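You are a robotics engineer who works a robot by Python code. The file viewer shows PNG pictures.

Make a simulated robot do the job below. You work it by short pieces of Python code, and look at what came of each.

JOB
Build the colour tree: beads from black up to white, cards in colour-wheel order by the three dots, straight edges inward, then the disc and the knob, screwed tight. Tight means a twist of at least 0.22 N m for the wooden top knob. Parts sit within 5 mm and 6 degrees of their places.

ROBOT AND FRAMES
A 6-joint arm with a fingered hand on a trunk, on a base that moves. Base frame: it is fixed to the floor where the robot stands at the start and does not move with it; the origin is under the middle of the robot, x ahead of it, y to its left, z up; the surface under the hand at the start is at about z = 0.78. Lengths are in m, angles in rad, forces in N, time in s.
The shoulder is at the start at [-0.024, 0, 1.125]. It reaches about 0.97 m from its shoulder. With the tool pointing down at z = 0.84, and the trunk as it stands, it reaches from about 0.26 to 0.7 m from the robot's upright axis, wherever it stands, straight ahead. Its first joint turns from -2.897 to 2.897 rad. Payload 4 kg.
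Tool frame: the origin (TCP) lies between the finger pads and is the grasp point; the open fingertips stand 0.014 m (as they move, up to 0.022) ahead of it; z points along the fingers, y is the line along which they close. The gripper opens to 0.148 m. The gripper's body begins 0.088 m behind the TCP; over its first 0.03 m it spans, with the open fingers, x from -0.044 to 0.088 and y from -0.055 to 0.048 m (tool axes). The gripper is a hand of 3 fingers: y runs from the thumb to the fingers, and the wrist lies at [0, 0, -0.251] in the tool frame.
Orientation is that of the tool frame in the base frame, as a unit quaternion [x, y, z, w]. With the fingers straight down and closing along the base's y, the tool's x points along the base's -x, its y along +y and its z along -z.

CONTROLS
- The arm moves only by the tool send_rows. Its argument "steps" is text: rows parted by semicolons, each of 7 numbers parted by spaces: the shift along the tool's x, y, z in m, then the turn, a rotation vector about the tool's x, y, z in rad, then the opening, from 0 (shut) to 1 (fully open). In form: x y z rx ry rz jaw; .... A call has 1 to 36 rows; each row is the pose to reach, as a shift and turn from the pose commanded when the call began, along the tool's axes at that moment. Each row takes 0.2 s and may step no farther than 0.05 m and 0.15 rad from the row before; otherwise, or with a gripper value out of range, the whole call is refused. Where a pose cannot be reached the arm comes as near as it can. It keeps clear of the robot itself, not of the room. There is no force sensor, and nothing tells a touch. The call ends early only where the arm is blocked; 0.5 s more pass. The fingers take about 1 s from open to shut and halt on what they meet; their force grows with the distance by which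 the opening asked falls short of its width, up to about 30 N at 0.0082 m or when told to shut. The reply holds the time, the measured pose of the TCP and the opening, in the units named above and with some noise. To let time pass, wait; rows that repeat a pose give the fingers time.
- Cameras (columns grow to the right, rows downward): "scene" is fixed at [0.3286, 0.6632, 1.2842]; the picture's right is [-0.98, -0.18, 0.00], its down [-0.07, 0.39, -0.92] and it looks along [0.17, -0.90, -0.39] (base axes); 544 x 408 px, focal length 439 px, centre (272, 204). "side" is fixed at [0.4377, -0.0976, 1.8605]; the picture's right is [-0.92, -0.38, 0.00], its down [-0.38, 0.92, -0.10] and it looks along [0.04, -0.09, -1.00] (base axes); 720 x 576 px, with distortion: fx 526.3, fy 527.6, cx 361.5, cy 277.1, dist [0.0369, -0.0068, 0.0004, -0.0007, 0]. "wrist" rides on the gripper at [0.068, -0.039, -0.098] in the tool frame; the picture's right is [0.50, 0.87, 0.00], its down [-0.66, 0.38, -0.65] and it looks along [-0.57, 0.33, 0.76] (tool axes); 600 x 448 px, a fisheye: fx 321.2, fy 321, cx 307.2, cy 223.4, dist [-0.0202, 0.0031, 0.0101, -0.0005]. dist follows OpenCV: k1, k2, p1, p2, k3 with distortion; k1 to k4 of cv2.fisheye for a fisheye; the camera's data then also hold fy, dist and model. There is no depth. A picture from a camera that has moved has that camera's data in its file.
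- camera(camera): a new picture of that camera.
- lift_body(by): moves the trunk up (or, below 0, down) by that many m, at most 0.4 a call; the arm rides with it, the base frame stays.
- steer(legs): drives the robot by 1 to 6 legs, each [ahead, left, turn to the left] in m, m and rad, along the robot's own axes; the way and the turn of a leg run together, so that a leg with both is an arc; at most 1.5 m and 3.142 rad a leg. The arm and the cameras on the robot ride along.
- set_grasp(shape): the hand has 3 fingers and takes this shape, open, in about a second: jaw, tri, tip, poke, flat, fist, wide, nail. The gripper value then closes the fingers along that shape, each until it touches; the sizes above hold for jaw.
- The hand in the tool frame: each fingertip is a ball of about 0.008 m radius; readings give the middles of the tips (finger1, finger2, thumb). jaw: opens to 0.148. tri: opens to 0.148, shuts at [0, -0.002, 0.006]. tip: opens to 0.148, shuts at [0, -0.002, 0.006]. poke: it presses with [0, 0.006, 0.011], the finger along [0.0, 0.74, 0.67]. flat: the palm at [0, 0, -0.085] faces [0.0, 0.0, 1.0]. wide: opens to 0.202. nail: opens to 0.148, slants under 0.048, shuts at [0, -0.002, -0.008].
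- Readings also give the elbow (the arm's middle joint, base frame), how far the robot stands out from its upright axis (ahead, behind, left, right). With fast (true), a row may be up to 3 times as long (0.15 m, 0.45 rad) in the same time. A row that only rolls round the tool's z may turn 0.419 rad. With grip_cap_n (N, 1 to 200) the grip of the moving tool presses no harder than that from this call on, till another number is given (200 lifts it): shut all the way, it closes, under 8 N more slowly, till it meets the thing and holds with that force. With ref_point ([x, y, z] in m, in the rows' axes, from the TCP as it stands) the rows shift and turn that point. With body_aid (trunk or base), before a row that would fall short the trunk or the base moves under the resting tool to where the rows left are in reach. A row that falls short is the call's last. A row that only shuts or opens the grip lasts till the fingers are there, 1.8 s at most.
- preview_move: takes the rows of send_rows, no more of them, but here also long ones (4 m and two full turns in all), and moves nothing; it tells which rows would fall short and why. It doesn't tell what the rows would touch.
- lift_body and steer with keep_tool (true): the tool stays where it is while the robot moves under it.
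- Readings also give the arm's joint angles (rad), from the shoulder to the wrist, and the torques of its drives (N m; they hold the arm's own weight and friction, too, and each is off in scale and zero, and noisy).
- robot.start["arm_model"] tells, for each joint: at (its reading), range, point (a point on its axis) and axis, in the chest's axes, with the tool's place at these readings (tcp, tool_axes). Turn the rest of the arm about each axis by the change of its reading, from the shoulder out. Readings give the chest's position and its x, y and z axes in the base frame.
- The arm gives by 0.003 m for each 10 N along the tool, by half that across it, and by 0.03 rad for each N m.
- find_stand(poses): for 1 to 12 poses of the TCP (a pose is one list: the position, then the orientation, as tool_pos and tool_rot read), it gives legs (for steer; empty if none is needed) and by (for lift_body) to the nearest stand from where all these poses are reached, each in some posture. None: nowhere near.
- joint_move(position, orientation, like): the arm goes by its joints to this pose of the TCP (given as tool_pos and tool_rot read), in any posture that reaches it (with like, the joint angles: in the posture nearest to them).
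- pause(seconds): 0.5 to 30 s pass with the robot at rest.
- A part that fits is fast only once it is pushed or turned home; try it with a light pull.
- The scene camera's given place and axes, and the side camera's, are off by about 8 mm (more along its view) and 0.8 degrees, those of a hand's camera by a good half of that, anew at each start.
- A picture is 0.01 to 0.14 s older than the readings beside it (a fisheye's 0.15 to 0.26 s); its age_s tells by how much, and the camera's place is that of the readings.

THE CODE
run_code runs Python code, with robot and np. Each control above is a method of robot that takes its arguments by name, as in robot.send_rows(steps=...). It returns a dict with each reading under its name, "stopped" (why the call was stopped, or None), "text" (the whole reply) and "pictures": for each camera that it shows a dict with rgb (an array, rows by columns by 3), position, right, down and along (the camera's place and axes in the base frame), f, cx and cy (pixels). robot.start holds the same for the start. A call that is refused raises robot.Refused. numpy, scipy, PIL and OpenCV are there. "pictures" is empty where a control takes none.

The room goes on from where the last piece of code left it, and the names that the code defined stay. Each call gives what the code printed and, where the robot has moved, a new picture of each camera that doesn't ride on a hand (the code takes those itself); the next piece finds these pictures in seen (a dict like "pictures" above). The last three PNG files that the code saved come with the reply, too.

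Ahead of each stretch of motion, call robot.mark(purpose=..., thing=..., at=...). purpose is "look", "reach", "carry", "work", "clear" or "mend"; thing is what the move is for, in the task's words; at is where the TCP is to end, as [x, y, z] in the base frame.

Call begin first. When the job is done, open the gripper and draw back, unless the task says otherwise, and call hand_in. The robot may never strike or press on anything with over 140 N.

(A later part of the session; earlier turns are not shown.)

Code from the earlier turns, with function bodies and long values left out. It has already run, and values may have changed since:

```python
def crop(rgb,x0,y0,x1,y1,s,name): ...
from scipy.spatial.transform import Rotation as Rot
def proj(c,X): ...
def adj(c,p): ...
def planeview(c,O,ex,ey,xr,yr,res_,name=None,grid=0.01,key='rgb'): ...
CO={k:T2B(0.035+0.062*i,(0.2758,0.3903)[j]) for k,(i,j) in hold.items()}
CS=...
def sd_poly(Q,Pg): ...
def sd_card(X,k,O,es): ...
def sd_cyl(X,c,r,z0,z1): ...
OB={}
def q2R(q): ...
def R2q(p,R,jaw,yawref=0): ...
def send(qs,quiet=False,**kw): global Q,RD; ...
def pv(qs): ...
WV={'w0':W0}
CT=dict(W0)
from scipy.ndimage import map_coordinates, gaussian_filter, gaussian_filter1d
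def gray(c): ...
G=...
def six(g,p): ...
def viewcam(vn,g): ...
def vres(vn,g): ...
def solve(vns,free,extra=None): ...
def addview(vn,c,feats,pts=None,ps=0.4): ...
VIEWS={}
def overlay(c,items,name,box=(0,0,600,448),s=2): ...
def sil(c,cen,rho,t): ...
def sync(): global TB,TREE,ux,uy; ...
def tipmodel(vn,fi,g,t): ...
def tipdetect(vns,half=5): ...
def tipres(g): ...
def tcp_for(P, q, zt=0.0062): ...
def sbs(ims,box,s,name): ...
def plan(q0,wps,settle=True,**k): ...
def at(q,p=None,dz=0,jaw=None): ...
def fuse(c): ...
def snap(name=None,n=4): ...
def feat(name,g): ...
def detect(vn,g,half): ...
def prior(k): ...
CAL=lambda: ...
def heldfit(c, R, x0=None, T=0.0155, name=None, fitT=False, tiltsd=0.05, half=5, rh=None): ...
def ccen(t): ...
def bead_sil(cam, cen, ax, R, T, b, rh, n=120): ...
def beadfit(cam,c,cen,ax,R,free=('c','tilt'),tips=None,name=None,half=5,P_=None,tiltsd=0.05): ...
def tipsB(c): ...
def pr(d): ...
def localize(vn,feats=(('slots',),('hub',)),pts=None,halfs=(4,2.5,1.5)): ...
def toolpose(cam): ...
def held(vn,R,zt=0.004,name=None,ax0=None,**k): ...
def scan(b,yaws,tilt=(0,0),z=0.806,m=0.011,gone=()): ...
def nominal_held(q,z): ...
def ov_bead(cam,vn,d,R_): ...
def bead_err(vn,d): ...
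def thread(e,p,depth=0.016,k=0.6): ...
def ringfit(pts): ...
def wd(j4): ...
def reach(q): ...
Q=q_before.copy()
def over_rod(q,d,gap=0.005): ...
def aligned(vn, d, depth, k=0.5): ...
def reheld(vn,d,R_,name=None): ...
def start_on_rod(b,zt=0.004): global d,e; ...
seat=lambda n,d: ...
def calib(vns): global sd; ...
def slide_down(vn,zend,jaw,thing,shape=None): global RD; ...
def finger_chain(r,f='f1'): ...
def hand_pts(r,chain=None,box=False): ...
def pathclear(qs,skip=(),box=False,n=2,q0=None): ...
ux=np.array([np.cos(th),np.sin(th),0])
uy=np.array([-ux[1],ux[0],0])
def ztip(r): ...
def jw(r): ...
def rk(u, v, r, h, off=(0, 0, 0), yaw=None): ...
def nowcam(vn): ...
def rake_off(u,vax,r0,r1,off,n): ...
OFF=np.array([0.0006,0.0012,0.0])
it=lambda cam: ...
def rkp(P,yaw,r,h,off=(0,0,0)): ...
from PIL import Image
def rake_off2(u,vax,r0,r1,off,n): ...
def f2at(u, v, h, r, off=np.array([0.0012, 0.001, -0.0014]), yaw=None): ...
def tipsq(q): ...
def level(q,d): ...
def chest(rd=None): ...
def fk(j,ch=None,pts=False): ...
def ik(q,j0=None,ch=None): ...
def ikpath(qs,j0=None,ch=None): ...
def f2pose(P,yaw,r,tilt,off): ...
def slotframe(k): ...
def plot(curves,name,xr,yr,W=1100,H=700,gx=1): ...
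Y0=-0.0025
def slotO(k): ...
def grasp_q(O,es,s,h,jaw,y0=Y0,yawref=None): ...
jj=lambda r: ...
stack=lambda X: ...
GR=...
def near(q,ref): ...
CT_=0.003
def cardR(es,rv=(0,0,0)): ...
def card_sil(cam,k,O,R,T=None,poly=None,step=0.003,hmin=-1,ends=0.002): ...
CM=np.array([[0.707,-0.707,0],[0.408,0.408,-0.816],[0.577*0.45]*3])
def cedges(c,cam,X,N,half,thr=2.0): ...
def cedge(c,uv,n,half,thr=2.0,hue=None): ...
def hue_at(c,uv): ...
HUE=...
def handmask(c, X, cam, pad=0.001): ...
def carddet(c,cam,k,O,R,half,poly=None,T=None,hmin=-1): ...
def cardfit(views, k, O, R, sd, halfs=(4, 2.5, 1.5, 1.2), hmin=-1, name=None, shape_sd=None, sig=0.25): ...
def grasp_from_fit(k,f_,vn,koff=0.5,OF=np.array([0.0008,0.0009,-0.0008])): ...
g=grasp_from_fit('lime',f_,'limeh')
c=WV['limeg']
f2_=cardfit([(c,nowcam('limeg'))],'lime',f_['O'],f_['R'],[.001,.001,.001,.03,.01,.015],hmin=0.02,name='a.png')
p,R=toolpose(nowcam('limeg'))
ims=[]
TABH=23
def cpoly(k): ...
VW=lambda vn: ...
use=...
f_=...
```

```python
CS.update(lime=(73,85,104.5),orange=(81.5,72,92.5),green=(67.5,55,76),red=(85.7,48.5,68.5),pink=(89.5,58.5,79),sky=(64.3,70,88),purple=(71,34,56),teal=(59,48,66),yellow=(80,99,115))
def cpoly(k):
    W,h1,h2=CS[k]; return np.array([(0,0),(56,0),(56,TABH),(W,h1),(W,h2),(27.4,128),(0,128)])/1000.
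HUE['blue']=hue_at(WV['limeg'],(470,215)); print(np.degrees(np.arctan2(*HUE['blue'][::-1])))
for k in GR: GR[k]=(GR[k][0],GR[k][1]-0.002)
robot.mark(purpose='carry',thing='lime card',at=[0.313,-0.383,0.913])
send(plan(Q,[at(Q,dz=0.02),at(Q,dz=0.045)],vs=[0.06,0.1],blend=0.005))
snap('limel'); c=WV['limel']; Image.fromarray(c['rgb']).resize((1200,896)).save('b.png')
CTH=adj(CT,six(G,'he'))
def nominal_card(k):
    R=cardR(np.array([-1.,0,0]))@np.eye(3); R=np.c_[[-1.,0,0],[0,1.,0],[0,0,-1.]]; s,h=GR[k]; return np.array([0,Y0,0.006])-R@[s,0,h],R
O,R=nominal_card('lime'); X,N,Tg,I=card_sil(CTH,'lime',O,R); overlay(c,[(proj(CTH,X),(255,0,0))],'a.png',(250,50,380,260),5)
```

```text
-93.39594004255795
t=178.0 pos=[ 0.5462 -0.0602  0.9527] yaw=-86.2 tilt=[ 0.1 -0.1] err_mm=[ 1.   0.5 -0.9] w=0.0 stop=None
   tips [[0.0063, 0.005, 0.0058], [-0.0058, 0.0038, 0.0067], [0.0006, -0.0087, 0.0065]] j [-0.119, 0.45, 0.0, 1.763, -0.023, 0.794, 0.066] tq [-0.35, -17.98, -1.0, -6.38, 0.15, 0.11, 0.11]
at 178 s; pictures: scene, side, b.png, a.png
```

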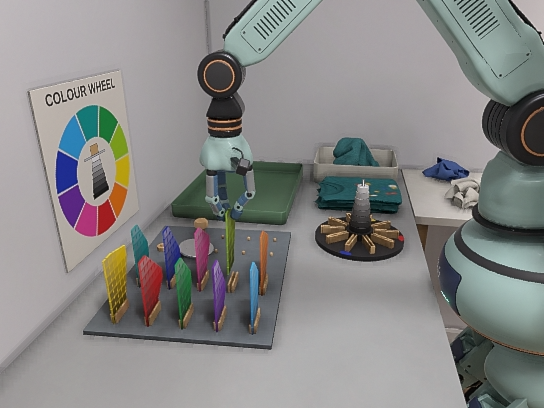

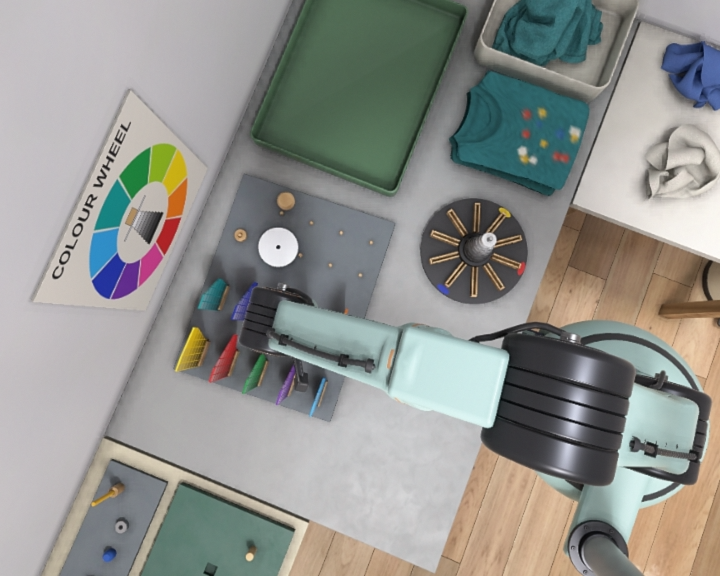

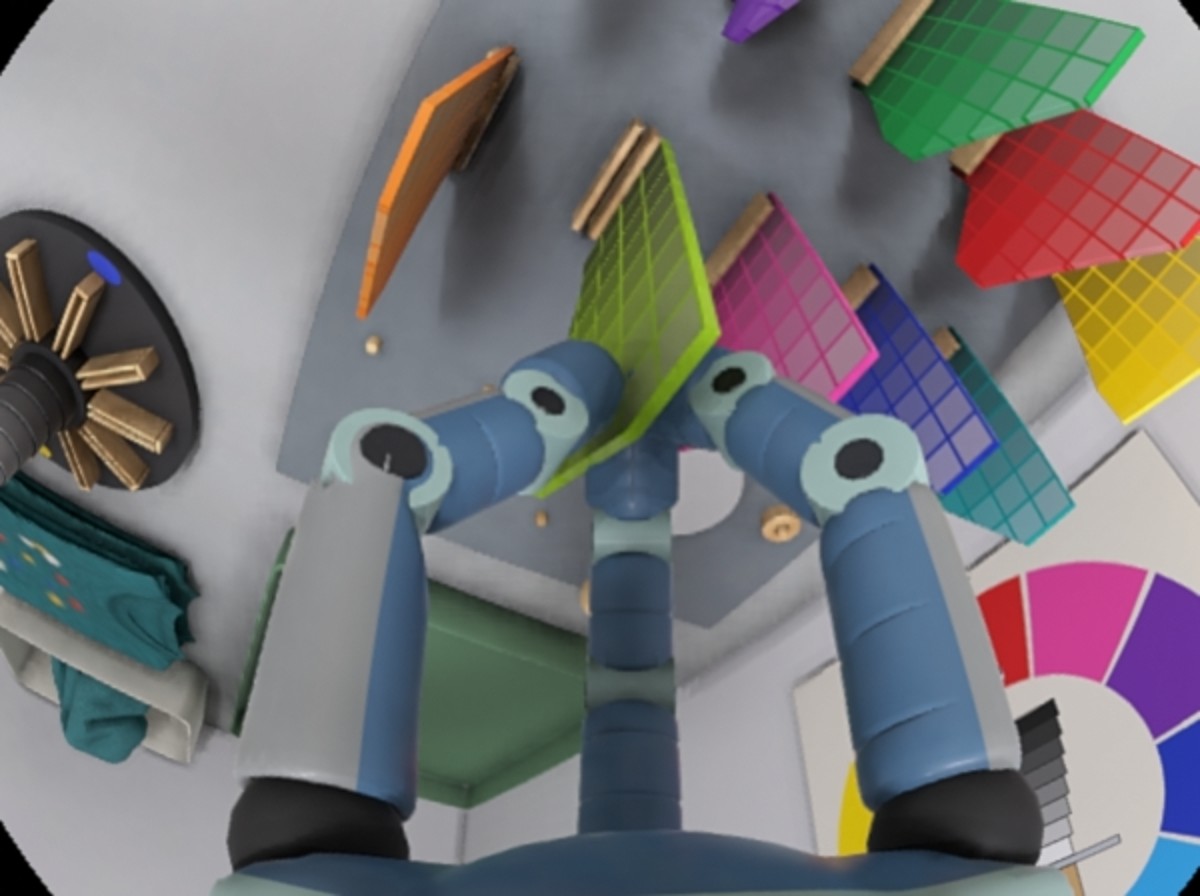

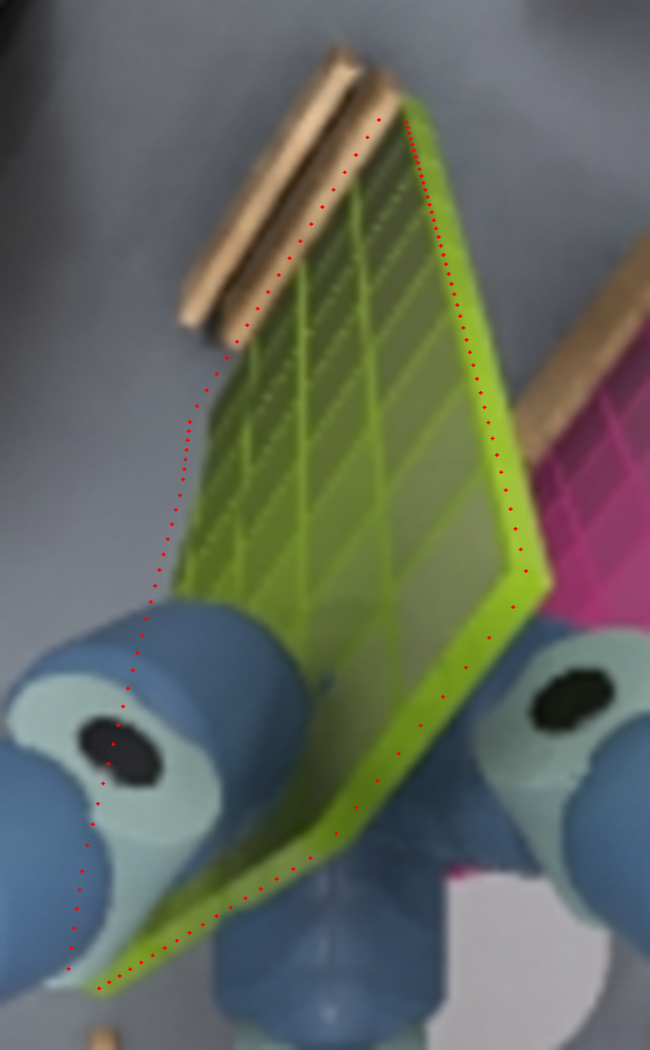

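```python
GP=[];GT=[]
for s in (14,28,42):
    for h in np.arange(4,112,4.):
        if min(h%16,16-h%16)>2: GP.append((s,h)); GT.append((0,1))
for h in range(16,113,16):
    for s in (4,7,10,18,21,24,32,35,38,46,49,52):
        if not(h==112 and s>30) and not (h>=96 and s>40): GP.append((s,h)); GT.append((1,0))
GP=np.array(GP)/1000; GT=np.array(GT,float)
def card_grid(cam,O,R,T):
    sg=np.sign((cam['position']-O)@R[:,1]); return O+GP[:,:1]*R[:,0]+GP[:,1:]*R[:,2]+R[:,1]*sg*T/2, GT[:,:1]*R[:,0]+GT[:,1:]*R[:,2]
def profs(img,uv,n,half,spread=(-1,-.5,0,.5,1)):
    ts=np.arange(-half-2.5,half+2.51,0.125); pts=uv[:,None]+n[:,None]*ts[None,:,None]; t_=np.c_[-n[:,1],n[:,0]]
    return ts,sum(map_coordinates(img,[pts[...,1]+k*t_[:,1:2],pts[...,0]+k*t_[:,0:1]],order=3,mode='nearest',prefilter=False) for k in spread)/len(spread)
def carddet2(c,cam,k,O,R,half,poly,T,hmin=-1,grid=True):
    e,n,ok=carddet(c,cam,k,O,R,half,poly,T,hmin); X,N,Tg,I=card_sil(cam,k,O,R,T,poly); uv=proj(cam,X); vis=~handmask(c,X,cam)&((X-O)@R[:,2]>hmin)
    m=(I<=1); ts,pr=profs(np.sqrt(gray(c))*16,uv[m],n[m],half); D=gaussian_filter1d(pr,3,axis=1,order=1)*8
    s2=np.where((np.abs(ts)<=half)&(D>=np.roll(D,1,1))&(D>=np.roll(D,-1,1)),D,-1); i=s2.argmax(1); st=s2[np.arange(len(i)),i]
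    e[m]=uv[m]+n[m]*ts[i][:,None]; ok[m]=(st>6)&vis[m]
    Xg,Tg=card_grid(cam,O,R,T); ug=proj(cam,Xg); tg=proj(cam,Xg+Tg*1e-4)-ug; tg/=np.linalg.norm(tg,axis=1)[:,None]; ng=np.c_[-tg[:,1],tg[:,0]]
    hg=min(half,1.5); ts,pr=profs(c['cc'][...,:2]@HUE[k]+np.where(True,0.5,0)*c['cc'][...,2]*0,ug,ng,hg); D=-gaussian_filter1d(pr,4,axis=1,order=2)*64
    ts2,pl=profs(c['cc'][...,2],ug,ng,hg); DL=-gaussian_filter1d(pl,4,axis=1,order=2)*64
    j0=np.where(np.abs(ts)<=hg,D,-9).argmax(1); sgn=np.sign(DL[np.arange(len(j0)),j0]); D=D+2*DL*sgn[:,None]
    s2=np.where((np.abs(ts)<=hg)&(D>=np.roll(D,1,1))&(D>=np.roll(D,-1,1)),D,-1); i=s2.argmax(1); st=s2[np.arange(len(i)),i]
    okg=(st>1.5)&~handmask(c,Xg,cam,0.002)&(GP[:,1]>hmin+0.002)&(half<2.2)&grid&(sd_poly(GP,poly)<-0.003)
    return np.vstack([e,ug+ng*ts[i][:,None]]),np.vstack([n,ng]),np.r_[ok,okg]
def cardfit2(c,cam,k,O,R,sd,halfs=(6,4,2.5,2,1.5,1.2),hmin=-1,name=None,shape_sd=(.0008,.0015,.001,.0002,.0002,.0003),sig=0.25,piv=None,box=None):
    sdv=np.r_[sd,shape_sd]; x=np.zeros(12); piv=np.array([GR[k][0],0,GR[k][1]]) if piv is None else np.asarray(piv)
    def mod(x):
        R2=R@Rot.from_rotvec(x[3:6]).as_matrix(); O2=O+R@(x[:3]+piv)-R2@piv; P=cpoly(k).copy(); P[3:5,0]+=x[6]; P[3,1]+=x[7]; P[4,1]+=x[8]; P[1:3,0]+=x[10]; P[5,0]+=x[11]
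        return O2,R2,P,CT_+x[9]
    def pts(x):
        O2,R2,P,T=mod(x); return proj(cam,np.vstack([card_sil(cam,k,O2,R2,T,P)[0],card_grid(cam,O2,R2,T)[0]]))
    for h in halfs:
        O2,R2,P,T=mod(x); e,n,ok=carddet2(c,cam,k,O2,R2,h,P,T,hmin)
        f=lambda x:((pts(x)-e)*n).sum(1)[ok]/sig
        for _ in range(3):
            r=f(x); w=1/(1+(r/max(1,h/1.5))**2); J=np.stack([(f(x+np.eye(12)[i]*1e-6)-r)/1e-6 for i in range(12)],1)
            H=J.T@(J*w[:,None])*0.5+np.diag(1/sdv**2); x=x+np.linalg.solve(H,-0.5*J.T@(w*r)-x/sdv**2)
    O2,R2,P,T=mod(x); r=f(x); C=np.linalg.inv(H)
    bot=lambda x:(lambda m:m[0]+m[1]@[0.028,0,0])(mod(x)); Jb=np.stack([(bot(x+np.eye(12)[i]*1e-6)-bot(x))/1e-6 for i in range(12)],1); Jb=R2.T@Jb
    if name:
        uv=pts(x); b=box or (int(uv[:,0].min()-25),int(uv[:,1].min()-20),int(uv[:,0].max()+25),int(uv[:,1].max()+6))
        overlay(c,[(uv,(255,255,255)),(e[ok],(255,0,0) if k not in('red','pink','orange') else (0,0,255))],name,b,min(9,1000/(b[3]-b[1])))
    I=card_sil(cam,k,O2,R2,T,P)[3]; nb=int(ok[:len(I)][I==0].sum())
    return dict(O=O2,R=R2,P=P,T=T,x=x,sd=np.sqrt(np.diag(C)),sdb=np.sqrt(np.diag(Jb@C@Jb.T)),res=float(np.median(np.abs(r))*sig),n=(int(ok[:len(I)].sum()),int(ok[len(I):].sum()),nb))
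def prc(f): print('shift mm',(f['x'][:3]*1000).round(2),'rot deg',np.degrees(f['x'][3:6]).round(2),'shape',(f['x'][6:]*1000).round(1),'bottom',((f['O']+f['R']@[0.028,0,0])*1000).round(2),'+-',(f['sdb']*1000).round(2),'res',round(f['res'],2),f['n'])
O,R=nominal_card('lime'); hc=cardfit2(c,CTH,'lime',O,R,[.003,.002,.003,.04,.02,.03],name='a.png'); prc(hc)
```

```text
shift mm [-1.92  0.6   2.01] rot deg [0.39 0.57 0.54] shape [ 0.  -0.1 -0.4  0.1 -0.1 -0.2] bottom [  5.05  -1.15 117.96] +- [0.25 0.18 0.74] res 0.09 (95, 109, 18)
at 178 s; pictures: a.png
```

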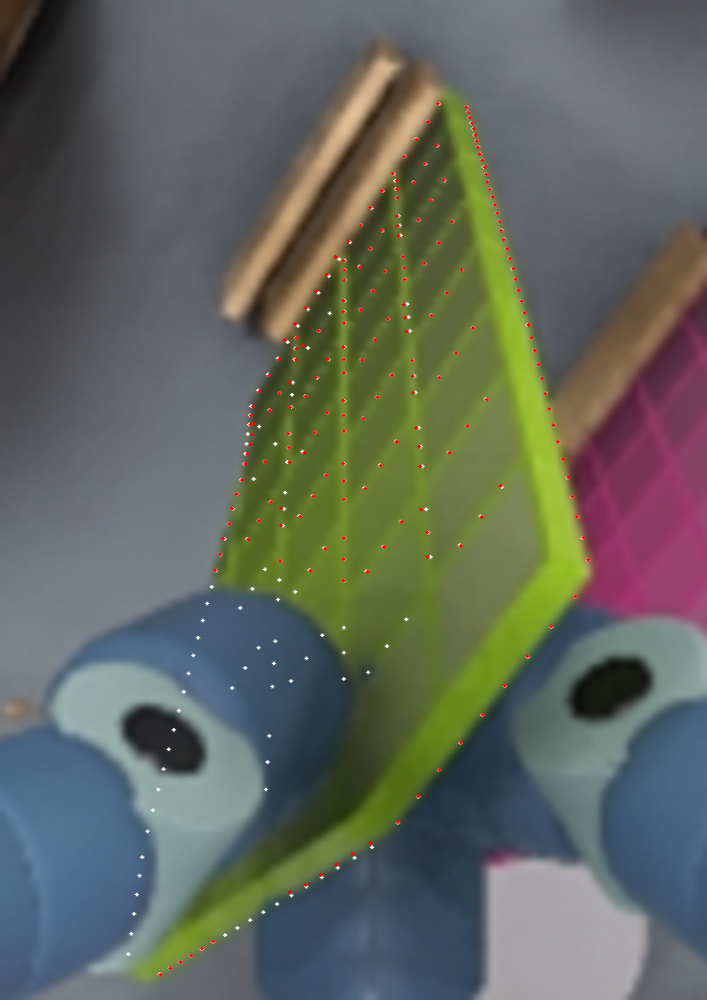

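```python
PLACED=[]
def hidden_by_card(camp,X,k,O,R,pad=0.003):
    D=X-camp; t=((O-camp)@R[:,1])/(D@R[:,1]); Y=camp+D*t[:,None]-O
    hit=(t>0)&(t<1.02)&(sd_poly(np.c_[Y@R[:,0],Y@R[:,2]],cpoly(k))<pad)
    for tt in np.linspace(0.3,0.93,40):   # grazing rays
        hit|=sd_card(camp+D*tt,k,O,R[:,0])<0.0012
    return hit
def loc2(vn,heldc=None,halfs=(4,2.5,1.5),free=(),name=None):
    addview(vn,WV[vn],[('slots',),('hub',)]); V=VIEWS[vn]; fr=[vn+'_'+n for n in 'xyzabc']+list(free)
    for h in halfs:
        detect(vn,G,h); cam=viewcam(vn,G); cs=[(k2,slotO(k2)[0],cardR(slotO(k2)[1])) for k2 in PLACED]
        if heldc: p,R=toolpose(cam); cs.append((heldc[0],p+R@heldc[1]['O'],R@heldc[1]['R']))
        obs=[]
        for f,i,e,n in V['obs']:
            X=feat(f,G)[0][i]; hid=handmask(WV[vn],X,cam)
            for k2,O2,R2 in cs: hid|=hidden_by_card(cam['position'],X,k2,O2,R2)
            for tt in np.linspace(0.3,0.97,30): hid|=stack(cam['position']+(X-cam['position'])*tt)<0.001
            obs.append((f,i[~hid],e[~hid],n[~hid]))
        V['obs']=obs; s=solve([vn],fr)
    r=vres(vn,G); print('loc',vn,[len(o[1]) for o in V['obs']],np.median(np.abs(r)).round(2),(six(G,vn+'_')*1000).round(2))
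    if name: overlay(WV[vn],[(proj(viewcam(vn,G),feat(('slots',),G)[0]),(0,255,255))]+[(o[2],(255,0,0)) for o in V['obs']],name,(170,0,470,230),4)
    return viewcam(vn,G)
def card_cloud(k,hc):
    P=cpoly(k); P=np.vstack([np.linspace(a,b,max(2,int(np.linalg.norm(b-a)/0.005))) for a,b in zip(P,np.roll(P,-1,0))]); return hc['O']+P[:,:1]*hc['R'][:,0]+P[:,1:]*hc['R'][:,2]
def cardclear(qs,k,hc,skip=(),q0=None,n=4):
    Pn=card_cloud(k,hc); best={}
    obs=dict(OB); obs['slots']=lambda X:sd_cyl(X,[G['tx'],G['ty']],0.095,0.78,0.8104); obs['table']=lambda X:X[:,2]-0.7895
    for a,b in zip(np.vstack([Q if q0 is None else q0,qs[:-1]]),qs):
        X=np.vstack([(lambda q:q[:3]+Pn@q2R(q).T)(a*(1-t)+b*t) for t in np.linspace(0,1,9)[1:]])
        for o,f in obs.items():
            if o not in skip: best[o]=min(best.get(o,1),float(f(X).min())-0.0015)
    return sorted([(round(v*1000,1),o) for o,v in best.items()])[:n]
def place_pose(k,hc,gap,dr=0.0):
    O,er=slotO(k); Rc=cardR(er); R=Rc@hc['R'].T; p=np.r_[O[:2],G['zs']+gap]+er*dr-R@hc['O']; return p,R
def place_q(k,hc,gap,yawref,off=OFF):
    p,R=place_pose(k,hc,gap); return R2q(p-off,R,0.0,yawref)
def card_err(vn,k,hc):
    p,R=toolpose(viewcam(vn,G)); O,er=slotO(k); Rs=cardR(er); Rc=R@hc['R']; b=p+R@(hc['O']+hc['R']@[0.028,0,0])
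    e=Rs.T@(b-np.r_[O[:2]+er[:2]*0.028,G['zs']]); rv=Rot.from_matrix(Rs.T@Rc).as_rotvec()
    print('bottom-slot (radial,side,gap) mm',(e*1000).round(2),'card rot deg (lean,in-plane,yaw)',np.degrees(rv).round(2),'tool-cmd',((p-WV[vn]['Q'][:3])*1000).round(2)); return e,rv
def take(k):
    OB.pop(k,None)
def put(k):
    PLACED.append(k); OB['T_'+k]=lambda X,k=k:sd_card(X,k,*slotO(k))
k='lime'; take(k)
t=place_q(k,hc,0.005,np.radians(-71)); er=slotO(k)[1]
w1=at(Q,Q[:3]-uy*0.095+[0,0,0.012]); w2=at(t,t[:3]+er*0.02+[0.035,0,0.035]); w3=at(t,dz=0.016)
qs=plan(Q,[w1,w2,w3,t],vs=[0.18,0.22,0.12,0.06],blend=[0.03,0.03,0.012])
print(len(qs),t,cardclear(qs,k,hc),pathclear(qs),pv(qs))
```

```text
15 [ 0.3151 -0.3852  0.9334 -1.2515 -0.0115  0.0032  0.    ] [(3.5, 'slots'), (6.2, 'stack'), (24.4, 'table'), (26.5, 'h_lime')] [(27.3, 'stack', 'f1'), (29.7, 'rod', 'f1'), (51.7, 'pink', 'f1'), (52.6, 'orange', 'th')] every row is in reach
at 178 s; pictures: scene, side
```

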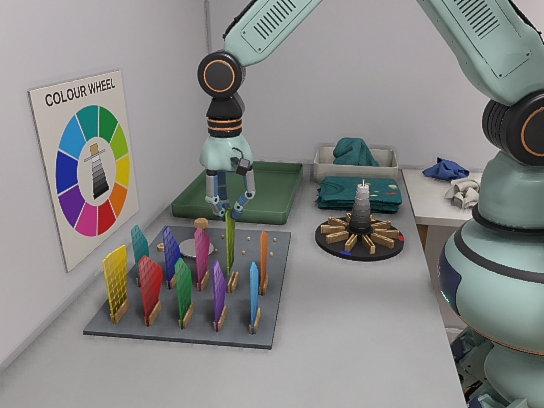

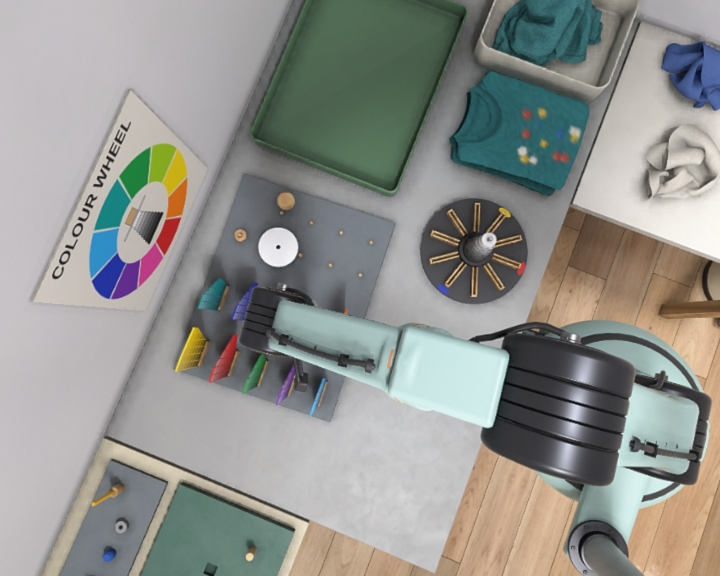

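```python
send(qs)
def measure(k,vn,hc0,name='a.png'):
    snap(vn); c=WV[vn]; hc=cardfit2(c,CTH,k,hc0['O'],hc0['R'],[.0012,.0008,.001,.03,.015,.02],halfs=(4,2.5,2,1.5,1.2),name=name); prc(hc); loc2(vn,(k,hc)); return (hc,*card_err(vn,k,hc))
hc,e,rv=measure(k,'limeu',hc); crop(WV['limeu']['rgb'],230,20,420,200,6,'b.png')
```

```text
t=181.4 pos=[ 0.3144 -0.3835  0.9345] yaw=-72.0 tilt=[-0.9  0.2] err_mm=[-0.7  1.7  1.1] w=0.0 stop=None
   tips [[0.0062, 0.0046, 0.0049], [-0.0059, 0.0032, 0.0052], [0.0008, -0.0103, 0.0071]] j [0.773, 0.272, 0.0, 2.227, 0.152, 0.543, -1.215] tq [1.64, -13.15, -0.91, -4.78, 0.22, 0.03, 0.13]
shift mm [-2.94 -0.74 -0.41] rot deg [-0.27  4.6   0.79] shape [ 0.2 -0.1  0.4  0.1 -0.  -0. ] bottom [ 17.11  -2.64 117.74] +- [0.31 0.16 0.6 ] res 0.41 (57, 72, 15)
loc limeu [91, 16] 0.2 [-0.01 -0.1  -0.24 -0.22  0.19 -0.33]
bottom-slot (radial,side,gap) mm [-12.18  -2.37   6.03] card rot deg (lean,in-plane,yaw) [-0.34  4.41  0.53] tool-cmd [-0.42  1.38  0.96]
at 181 s; pictures: scene, side, a.png, b.png
```

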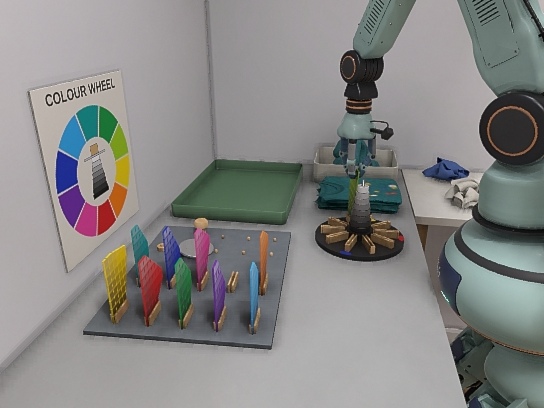

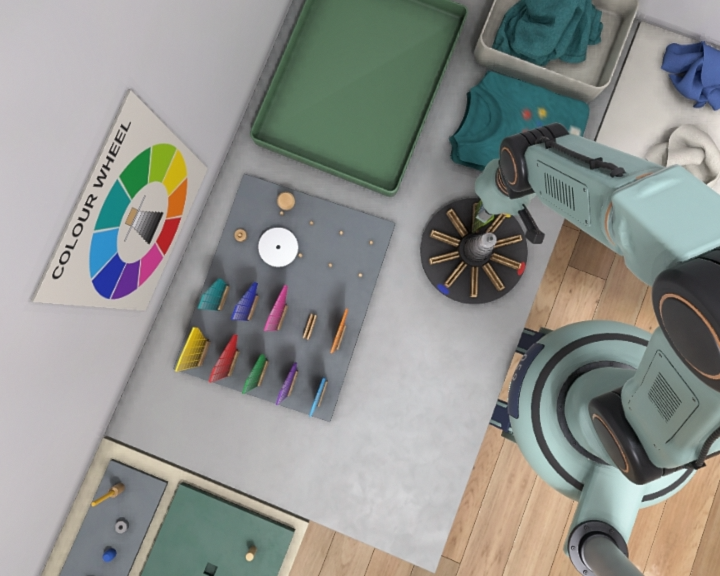

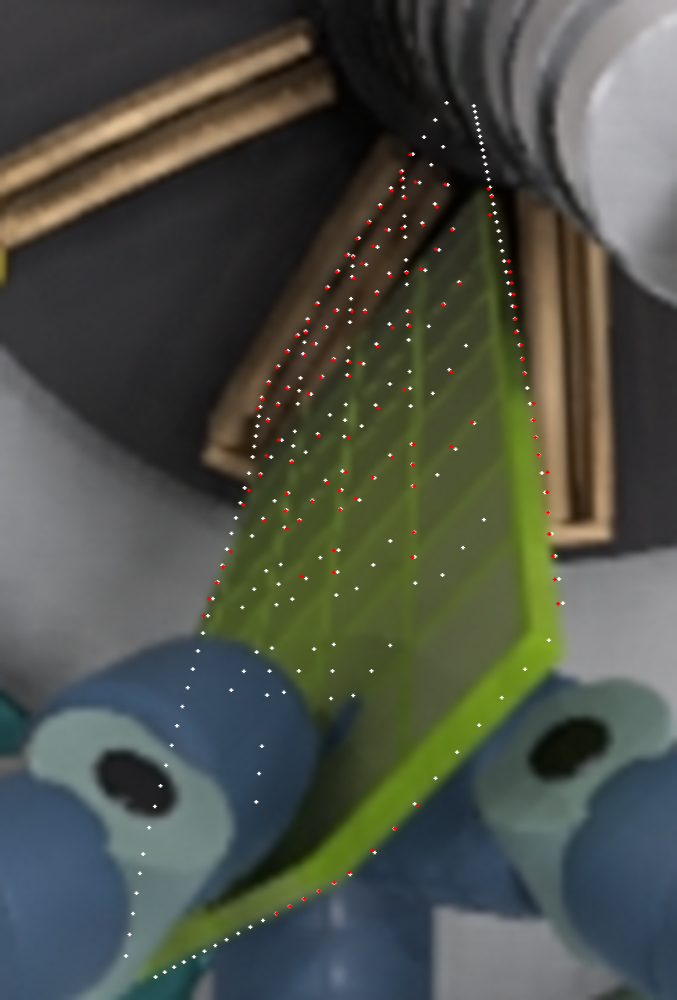

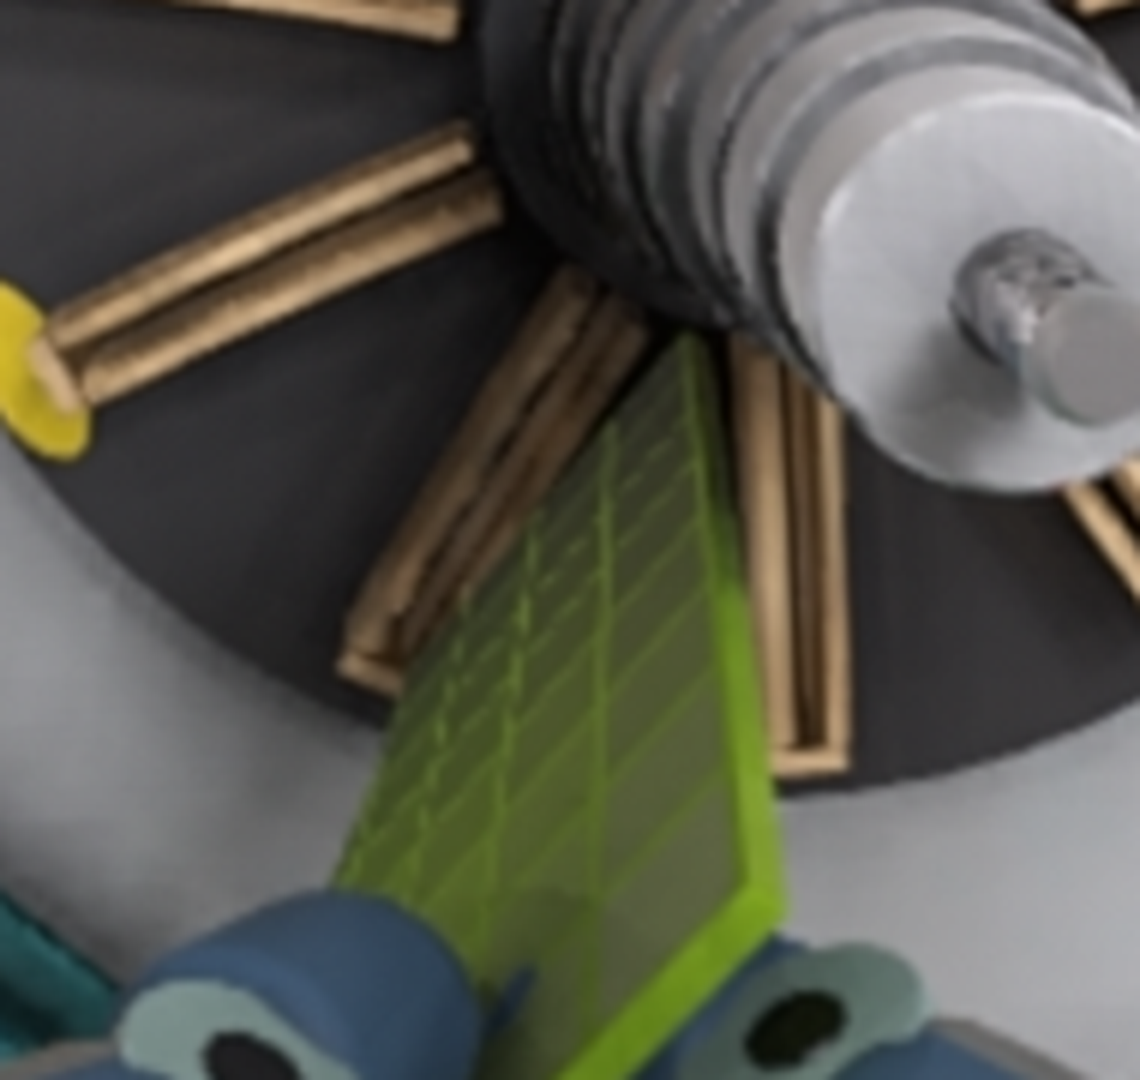

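```python
def card_search(c,k,O,R,leans=np.arange(-9,9.1,1.0),name=None,top=3):
    piv=np.array([GR[k][0],0,GR[k][1]]); out=[]
    if 'cc' not in c: c['cc']=c['rgbf']@CM.T
    ch=c['cc'][...,:2]; mag=np.linalg.norm(ch,axis=-1); cosang=(ch@HUE[k])/np.maximum(mag,1e-6); M=gaussian_filter(((cosang>np.cos(np.radians(17)))&(mag>7)).astype(float),0.7)
    cand=[]
    for a in leans:
      for b in (-3,-1.5,0,1.5,3):
        for g in (-6,-3,0,3,6):
          for dy in (-0.0012,0,0.0012):
            R2=R@Rot.from_rotvec(np.radians([a,b,g])).as_matrix(); O2=O+R@(piv+[0,dy,0])-R2@piv; X,N,Tg,I=card_sil(CTH,k,O2,R2,step=0.005); uv=proj(CTH,X); tg=proj(CTH,X+Tg*1e-4)-uv; tg/=np.linalg.norm(tg,axis=1)[:,None]; n=np.c_[-tg[:,1],tg[:,0]]
            n*=np.sign(((proj(CTH,X+N*1e-4)-uv)*n).sum(1))[:,None]; w=np.where(I==0,2.,1.)
            s=sum(map_coordinates(M,(uv-n*t).T[::-1],order=1)-map_coordinates(M,(uv+n*t).T[::-1],order=1) for t in(1.5,3)); cand.append(((s*w).sum(),a,b,g,O2,R2))
    cand.sort(key=lambda t:-t[0]); res=[]
    for sc,a,b,g,O2,R2 in cand[:top]:
        f=cardfit2(c,CTH,k,O2,R2,[.003,.0012,.003,.02,.025,.04],halfs=(4,3,2,2,1.5,1.2)); res.append((f['res']/sum(f['n']),f))
    f=min(res,key=lambda t:t[0])[1]; f=cardfit2(c,CTH,k,f['O'],f['R'],[.003,.0012,.003,.02,.025,.04],halfs=(2,1.5,1.2),name=name)
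    O0,R0=nominal_card(k); f['x'][:3]=R0.T@(f['O']+f['R']@piv-O0-R0@piv); f['x'][3:6]=Rot.from_matrix(R0.T@f['R']).as_rotvec(); return f
O,R=nominal_card('lime'); O=O+R@[-0.002,0.0005,0.002]
hc=card_search(WV['limeu'],'lime',O,R,name='a.png'); prc(hc); loc2('limeu',('lime',hc),name='b.png'); e,rv=card_err('limeu','lime',hc)
```

```text
shift mm [-1.24 -0.55  2.19] rot deg [ 4.21  1.63 -5.72] shape [-0.4  0.  -1.1  0.1 -0.  -0.2] bottom [  6.04   5.66 117.39] +- [0.25 0.18 0.74] res 0.18 (69, 110, 5)
loc limeu [92, 19] 0.19 [-0.   -0.08 -0.27 -0.2   0.15 -0.22]
bottom-slot (radial,side,gap) mm [-1.03  5.81  6.43] card rot deg (lean,in-plane,yaw) [ 3.79  0.81 -6.49] tool-cmd [-0.4   1.41  0.94]
at 181 s; pictures: a.png, b.png
```

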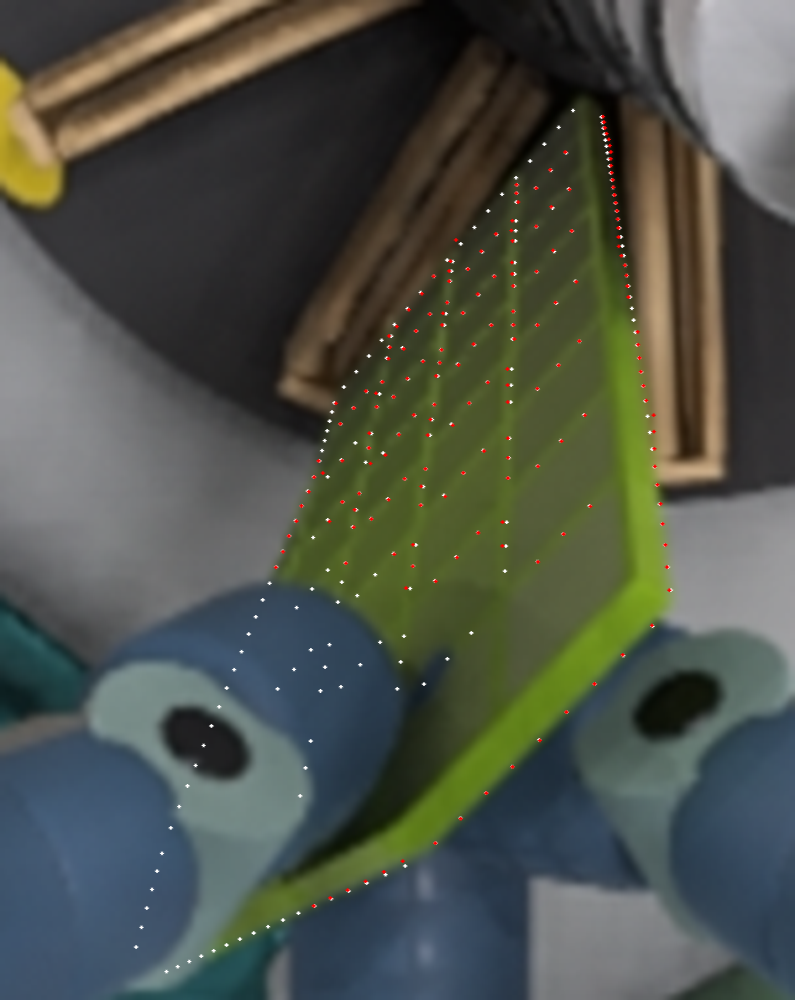

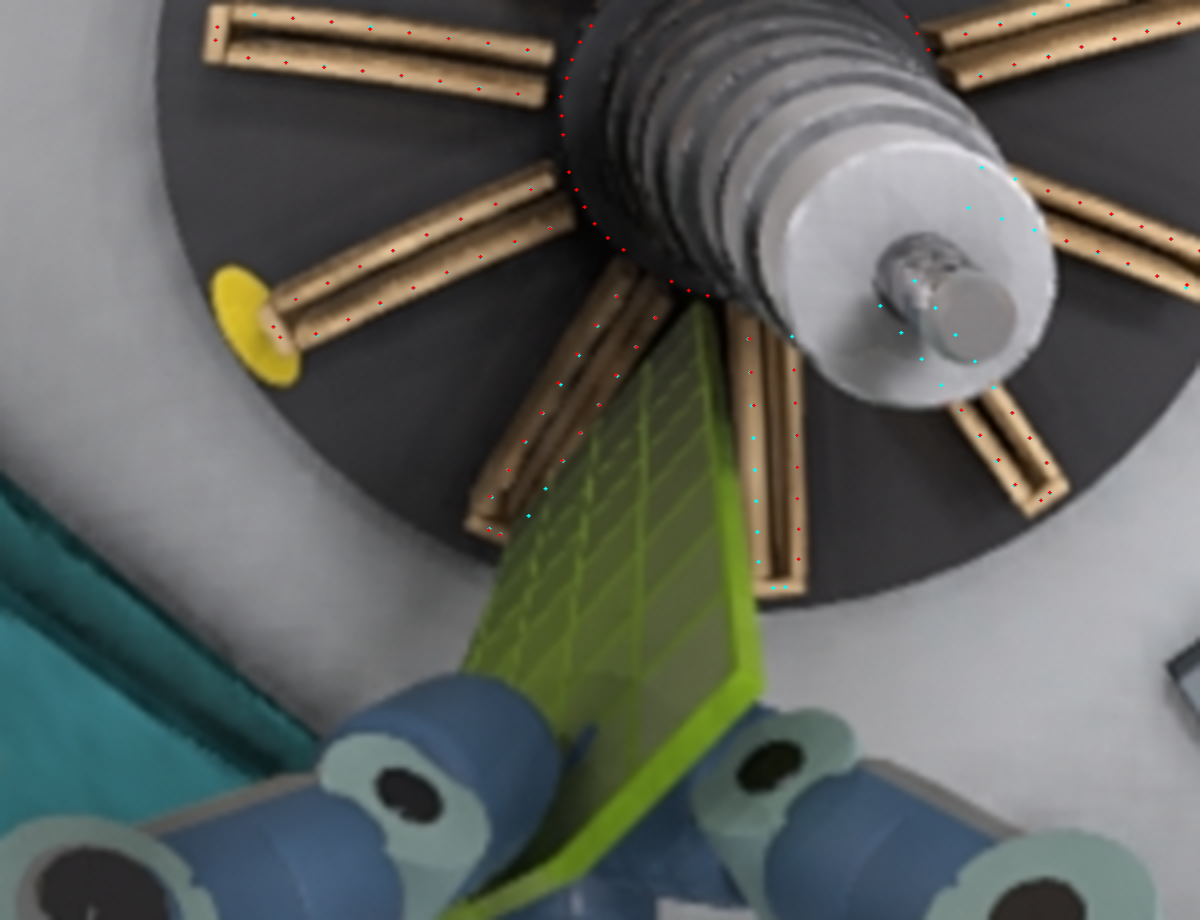

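```python
def corrected(vn,k,hc,gap,kk=0.3,dr=0.0):
    p,R=toolpose(viewcam(vn,G)); Q0=WV[vn]['Q']; p2,R2=place_pose(k,hc,gap,dr); dR=R2@R.T
    off=(1-kk)*(p-Q0[:3])+kk*OFF
    return R2q(p2-off,dR@q2R(Q0),Q0[6],Q0[3])
t=corrected('limeu',k,hc,0.004); print(((t-Q)[:3]*1000).round(1),np.degrees((t-Q)[3:6]).round(1))
send(plan(Q,[t],v=0.03,w=0.2))
def measure(k,vn,hc0,name='a.png',search=False):
    snap(vn); c=WV[vn]
    hc=None if search else cardfit2(c,CTH,k,hc0['O'],hc0['R'],[.0012,.0008,.001,.02,.015,.03],halfs=(4,2.5,2,1.5,1.2),name=name)
    if hc is None or hc['res']>0.22 or hc['n'][1]<85: hc=card_search(c,k,hc0['O'],hc0['R'],name=name)
    O0,R0=nominal_card(k); piv=np.array([GR[k][0],0,GR[k][1]]); hc['x'][:3]=R0.T@(hc['O']+hc['R']@piv-O0-R0@piv); hc['x'][3:6]=Rot.from_matrix(R0.T@hc['R']).as_rotvec()
    prc(hc); loc2(vn,(k,hc)); return (hc,*card_err(vn,k,hc))
hc,e,rv=measure(k,'limev',hc); crop(WV['limev']['rgb'],250,40,380,160,9,'b.png')
```

```text
[ 1.8  1.4 -2.1] [ 6.5 -2.2  3.1]
t=182.9 pos=[ 0.3172 -0.3827  0.9314] yaw=-65.7 tilt=[-2.8  3.3] err_mm=[0.4 1.1 0.1] w=0.0 stop=None
   tips [[0.0048, 0.0038, 0.0043], [-0.0055, 0.0016, 0.0059], [-0.0003, -0.0108, 0.0068]] j [0.726, 0.283, 0.0, 2.217, 0.023, 0.555, -1.168] tq [2.07, -14.5, -0.99, -5.23, 0.13, 0.18, 0.03]
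shift mm [-1.45 -0.91  2.86] rot deg [ 4.27  1.63 -6.71] shape [ 0.  -0.1 -0.4  0.  -0.  -0.1] bottom [  6.18   5.49 116.71] +- [0.23 0.16 0.62] res 0.19 (62, 105, 9)
loc limev [93, 25] 0.19 [-0.96  0.36  0.09  0.64  1.78 -0.44]
bottom-slot (radial,side,gap) mm [-1.32 -0.6   4.  ] card rot deg (lean,in-plane,yaw) [ 0.14  0.32 -1.18] tool-cmd [-0.82  1.59 -0.05]
at 183 s; pictures: scene, side, a.png, b.png
```

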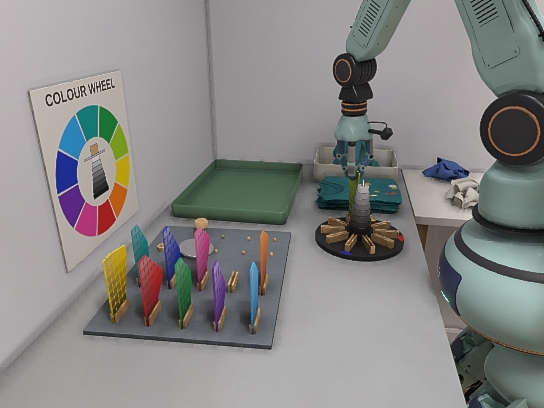

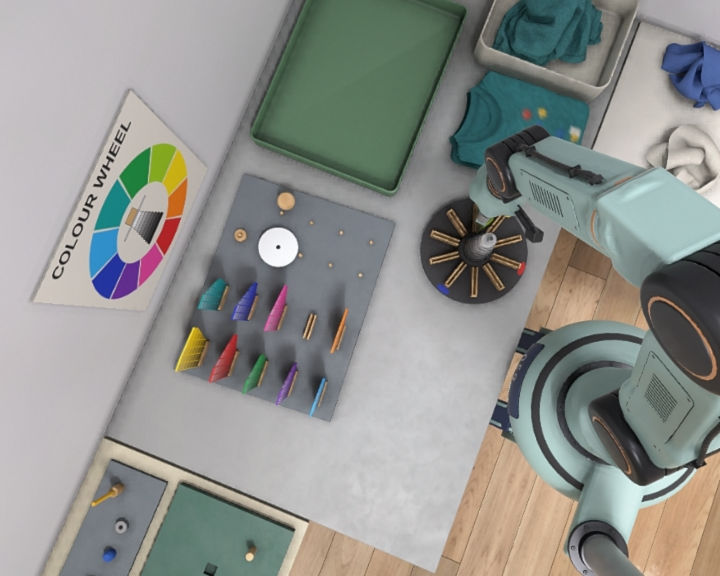

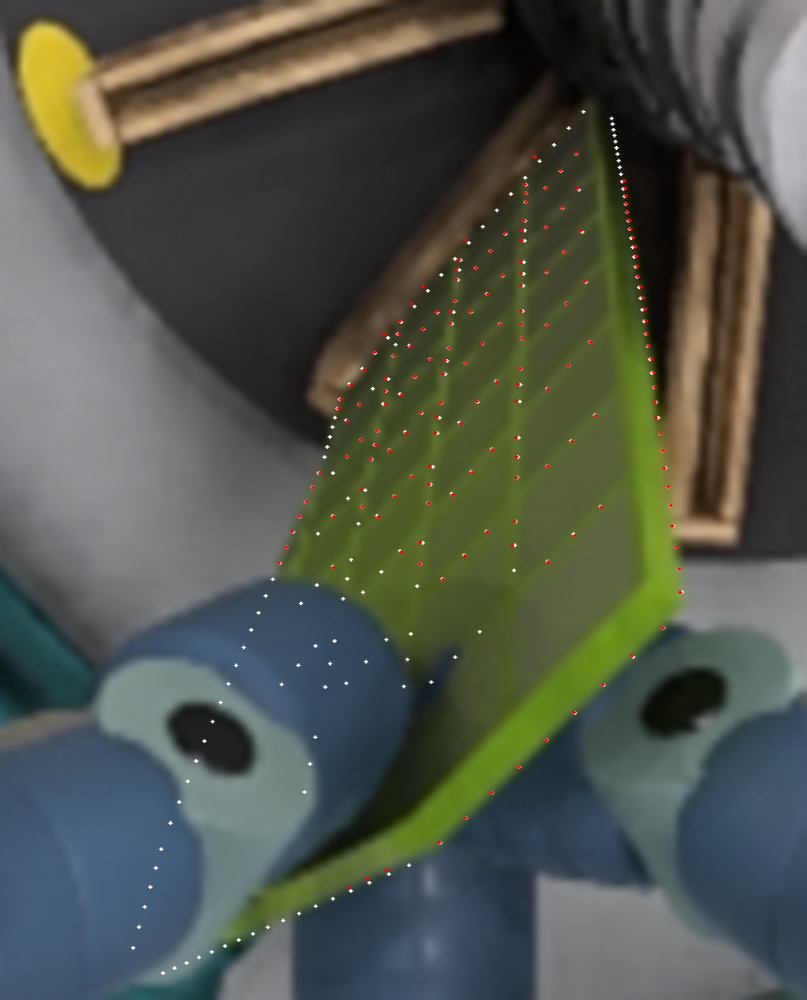

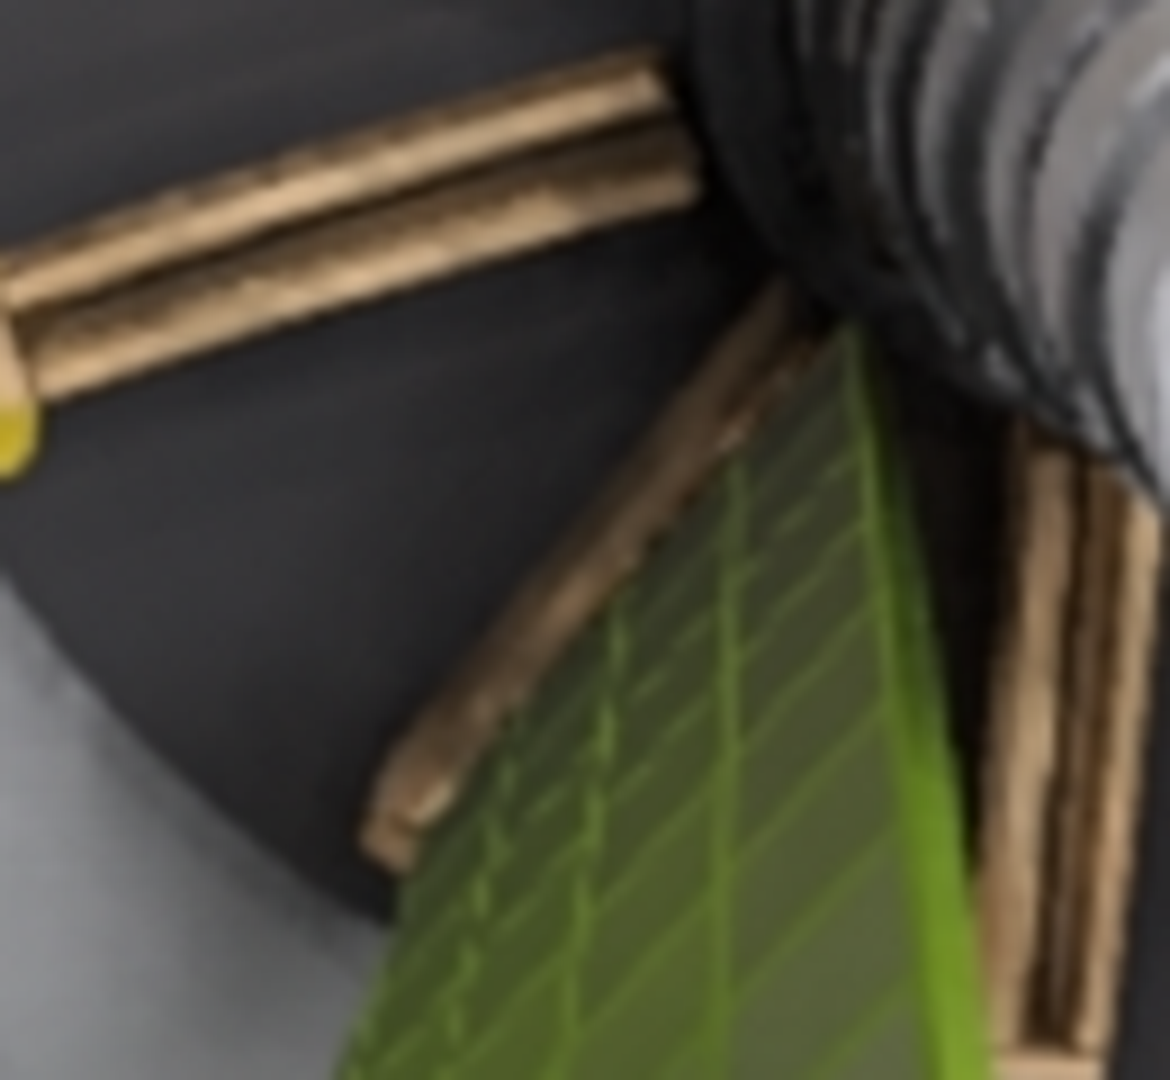

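```python
t=corrected('limev',k,hc,0.001,kk=0.0); print(((t-Q)[:3]*1000).round(1),np.degrees((t-Q)[3:6]).round(1))
send(plan(Q,[t],v=0.02,w=0.2))
hc,e,rv=measure(k,'limew',hc); crop(WV['limew']['rgb'],250,40,380,160,9,'b.png')
```

```text
[ 1.1 -0.3 -3. ] [ 1.2 -0.4 -0. ]
t=183.8 pos=[ 0.3183 -0.3831  0.9302] yaw=-64.2 tilt=[-3.4  3.2] err_mm=[0.4 0.9 1.8] w=0.0 stop=None
   tips [[0.0048, 0.0038, 0.0043], [-0.0055, 0.0016, 0.0059], [-0.0003, -0.0108, 0.0068]] j [0.721, 0.288, 0.0, 2.22, 0.012, 0.538, -1.176] tq [1.92, -13.92, -0.75, -5.06, 0.18, 0.13, 0.05]
shift mm [-2.04 -1.69  4.67] rot deg [ 4.65  1.52 -7.7 ] shape [-0.1  0.1  0.  -0.1 -0.1 -0. ] bottom [  6.41   5.49 114.86] +- [0.26 0.19 0.81] res 0.16 (61, 108, 2)
loc limew [91, 26] 0.32 [-0.6   0.22 -0.47  0.34  1.44 -0.31]
bottom-slot (radial,side,gap) mm [0.61 0.12 3.69] card rot deg (lean,in-plane,yaw) [ 0.38 -0.39 -0.8 ] tool-cmd [-0.63  1.26  0.8 ]
at 184 s; pictures: scene, side, a.png, b.png
```

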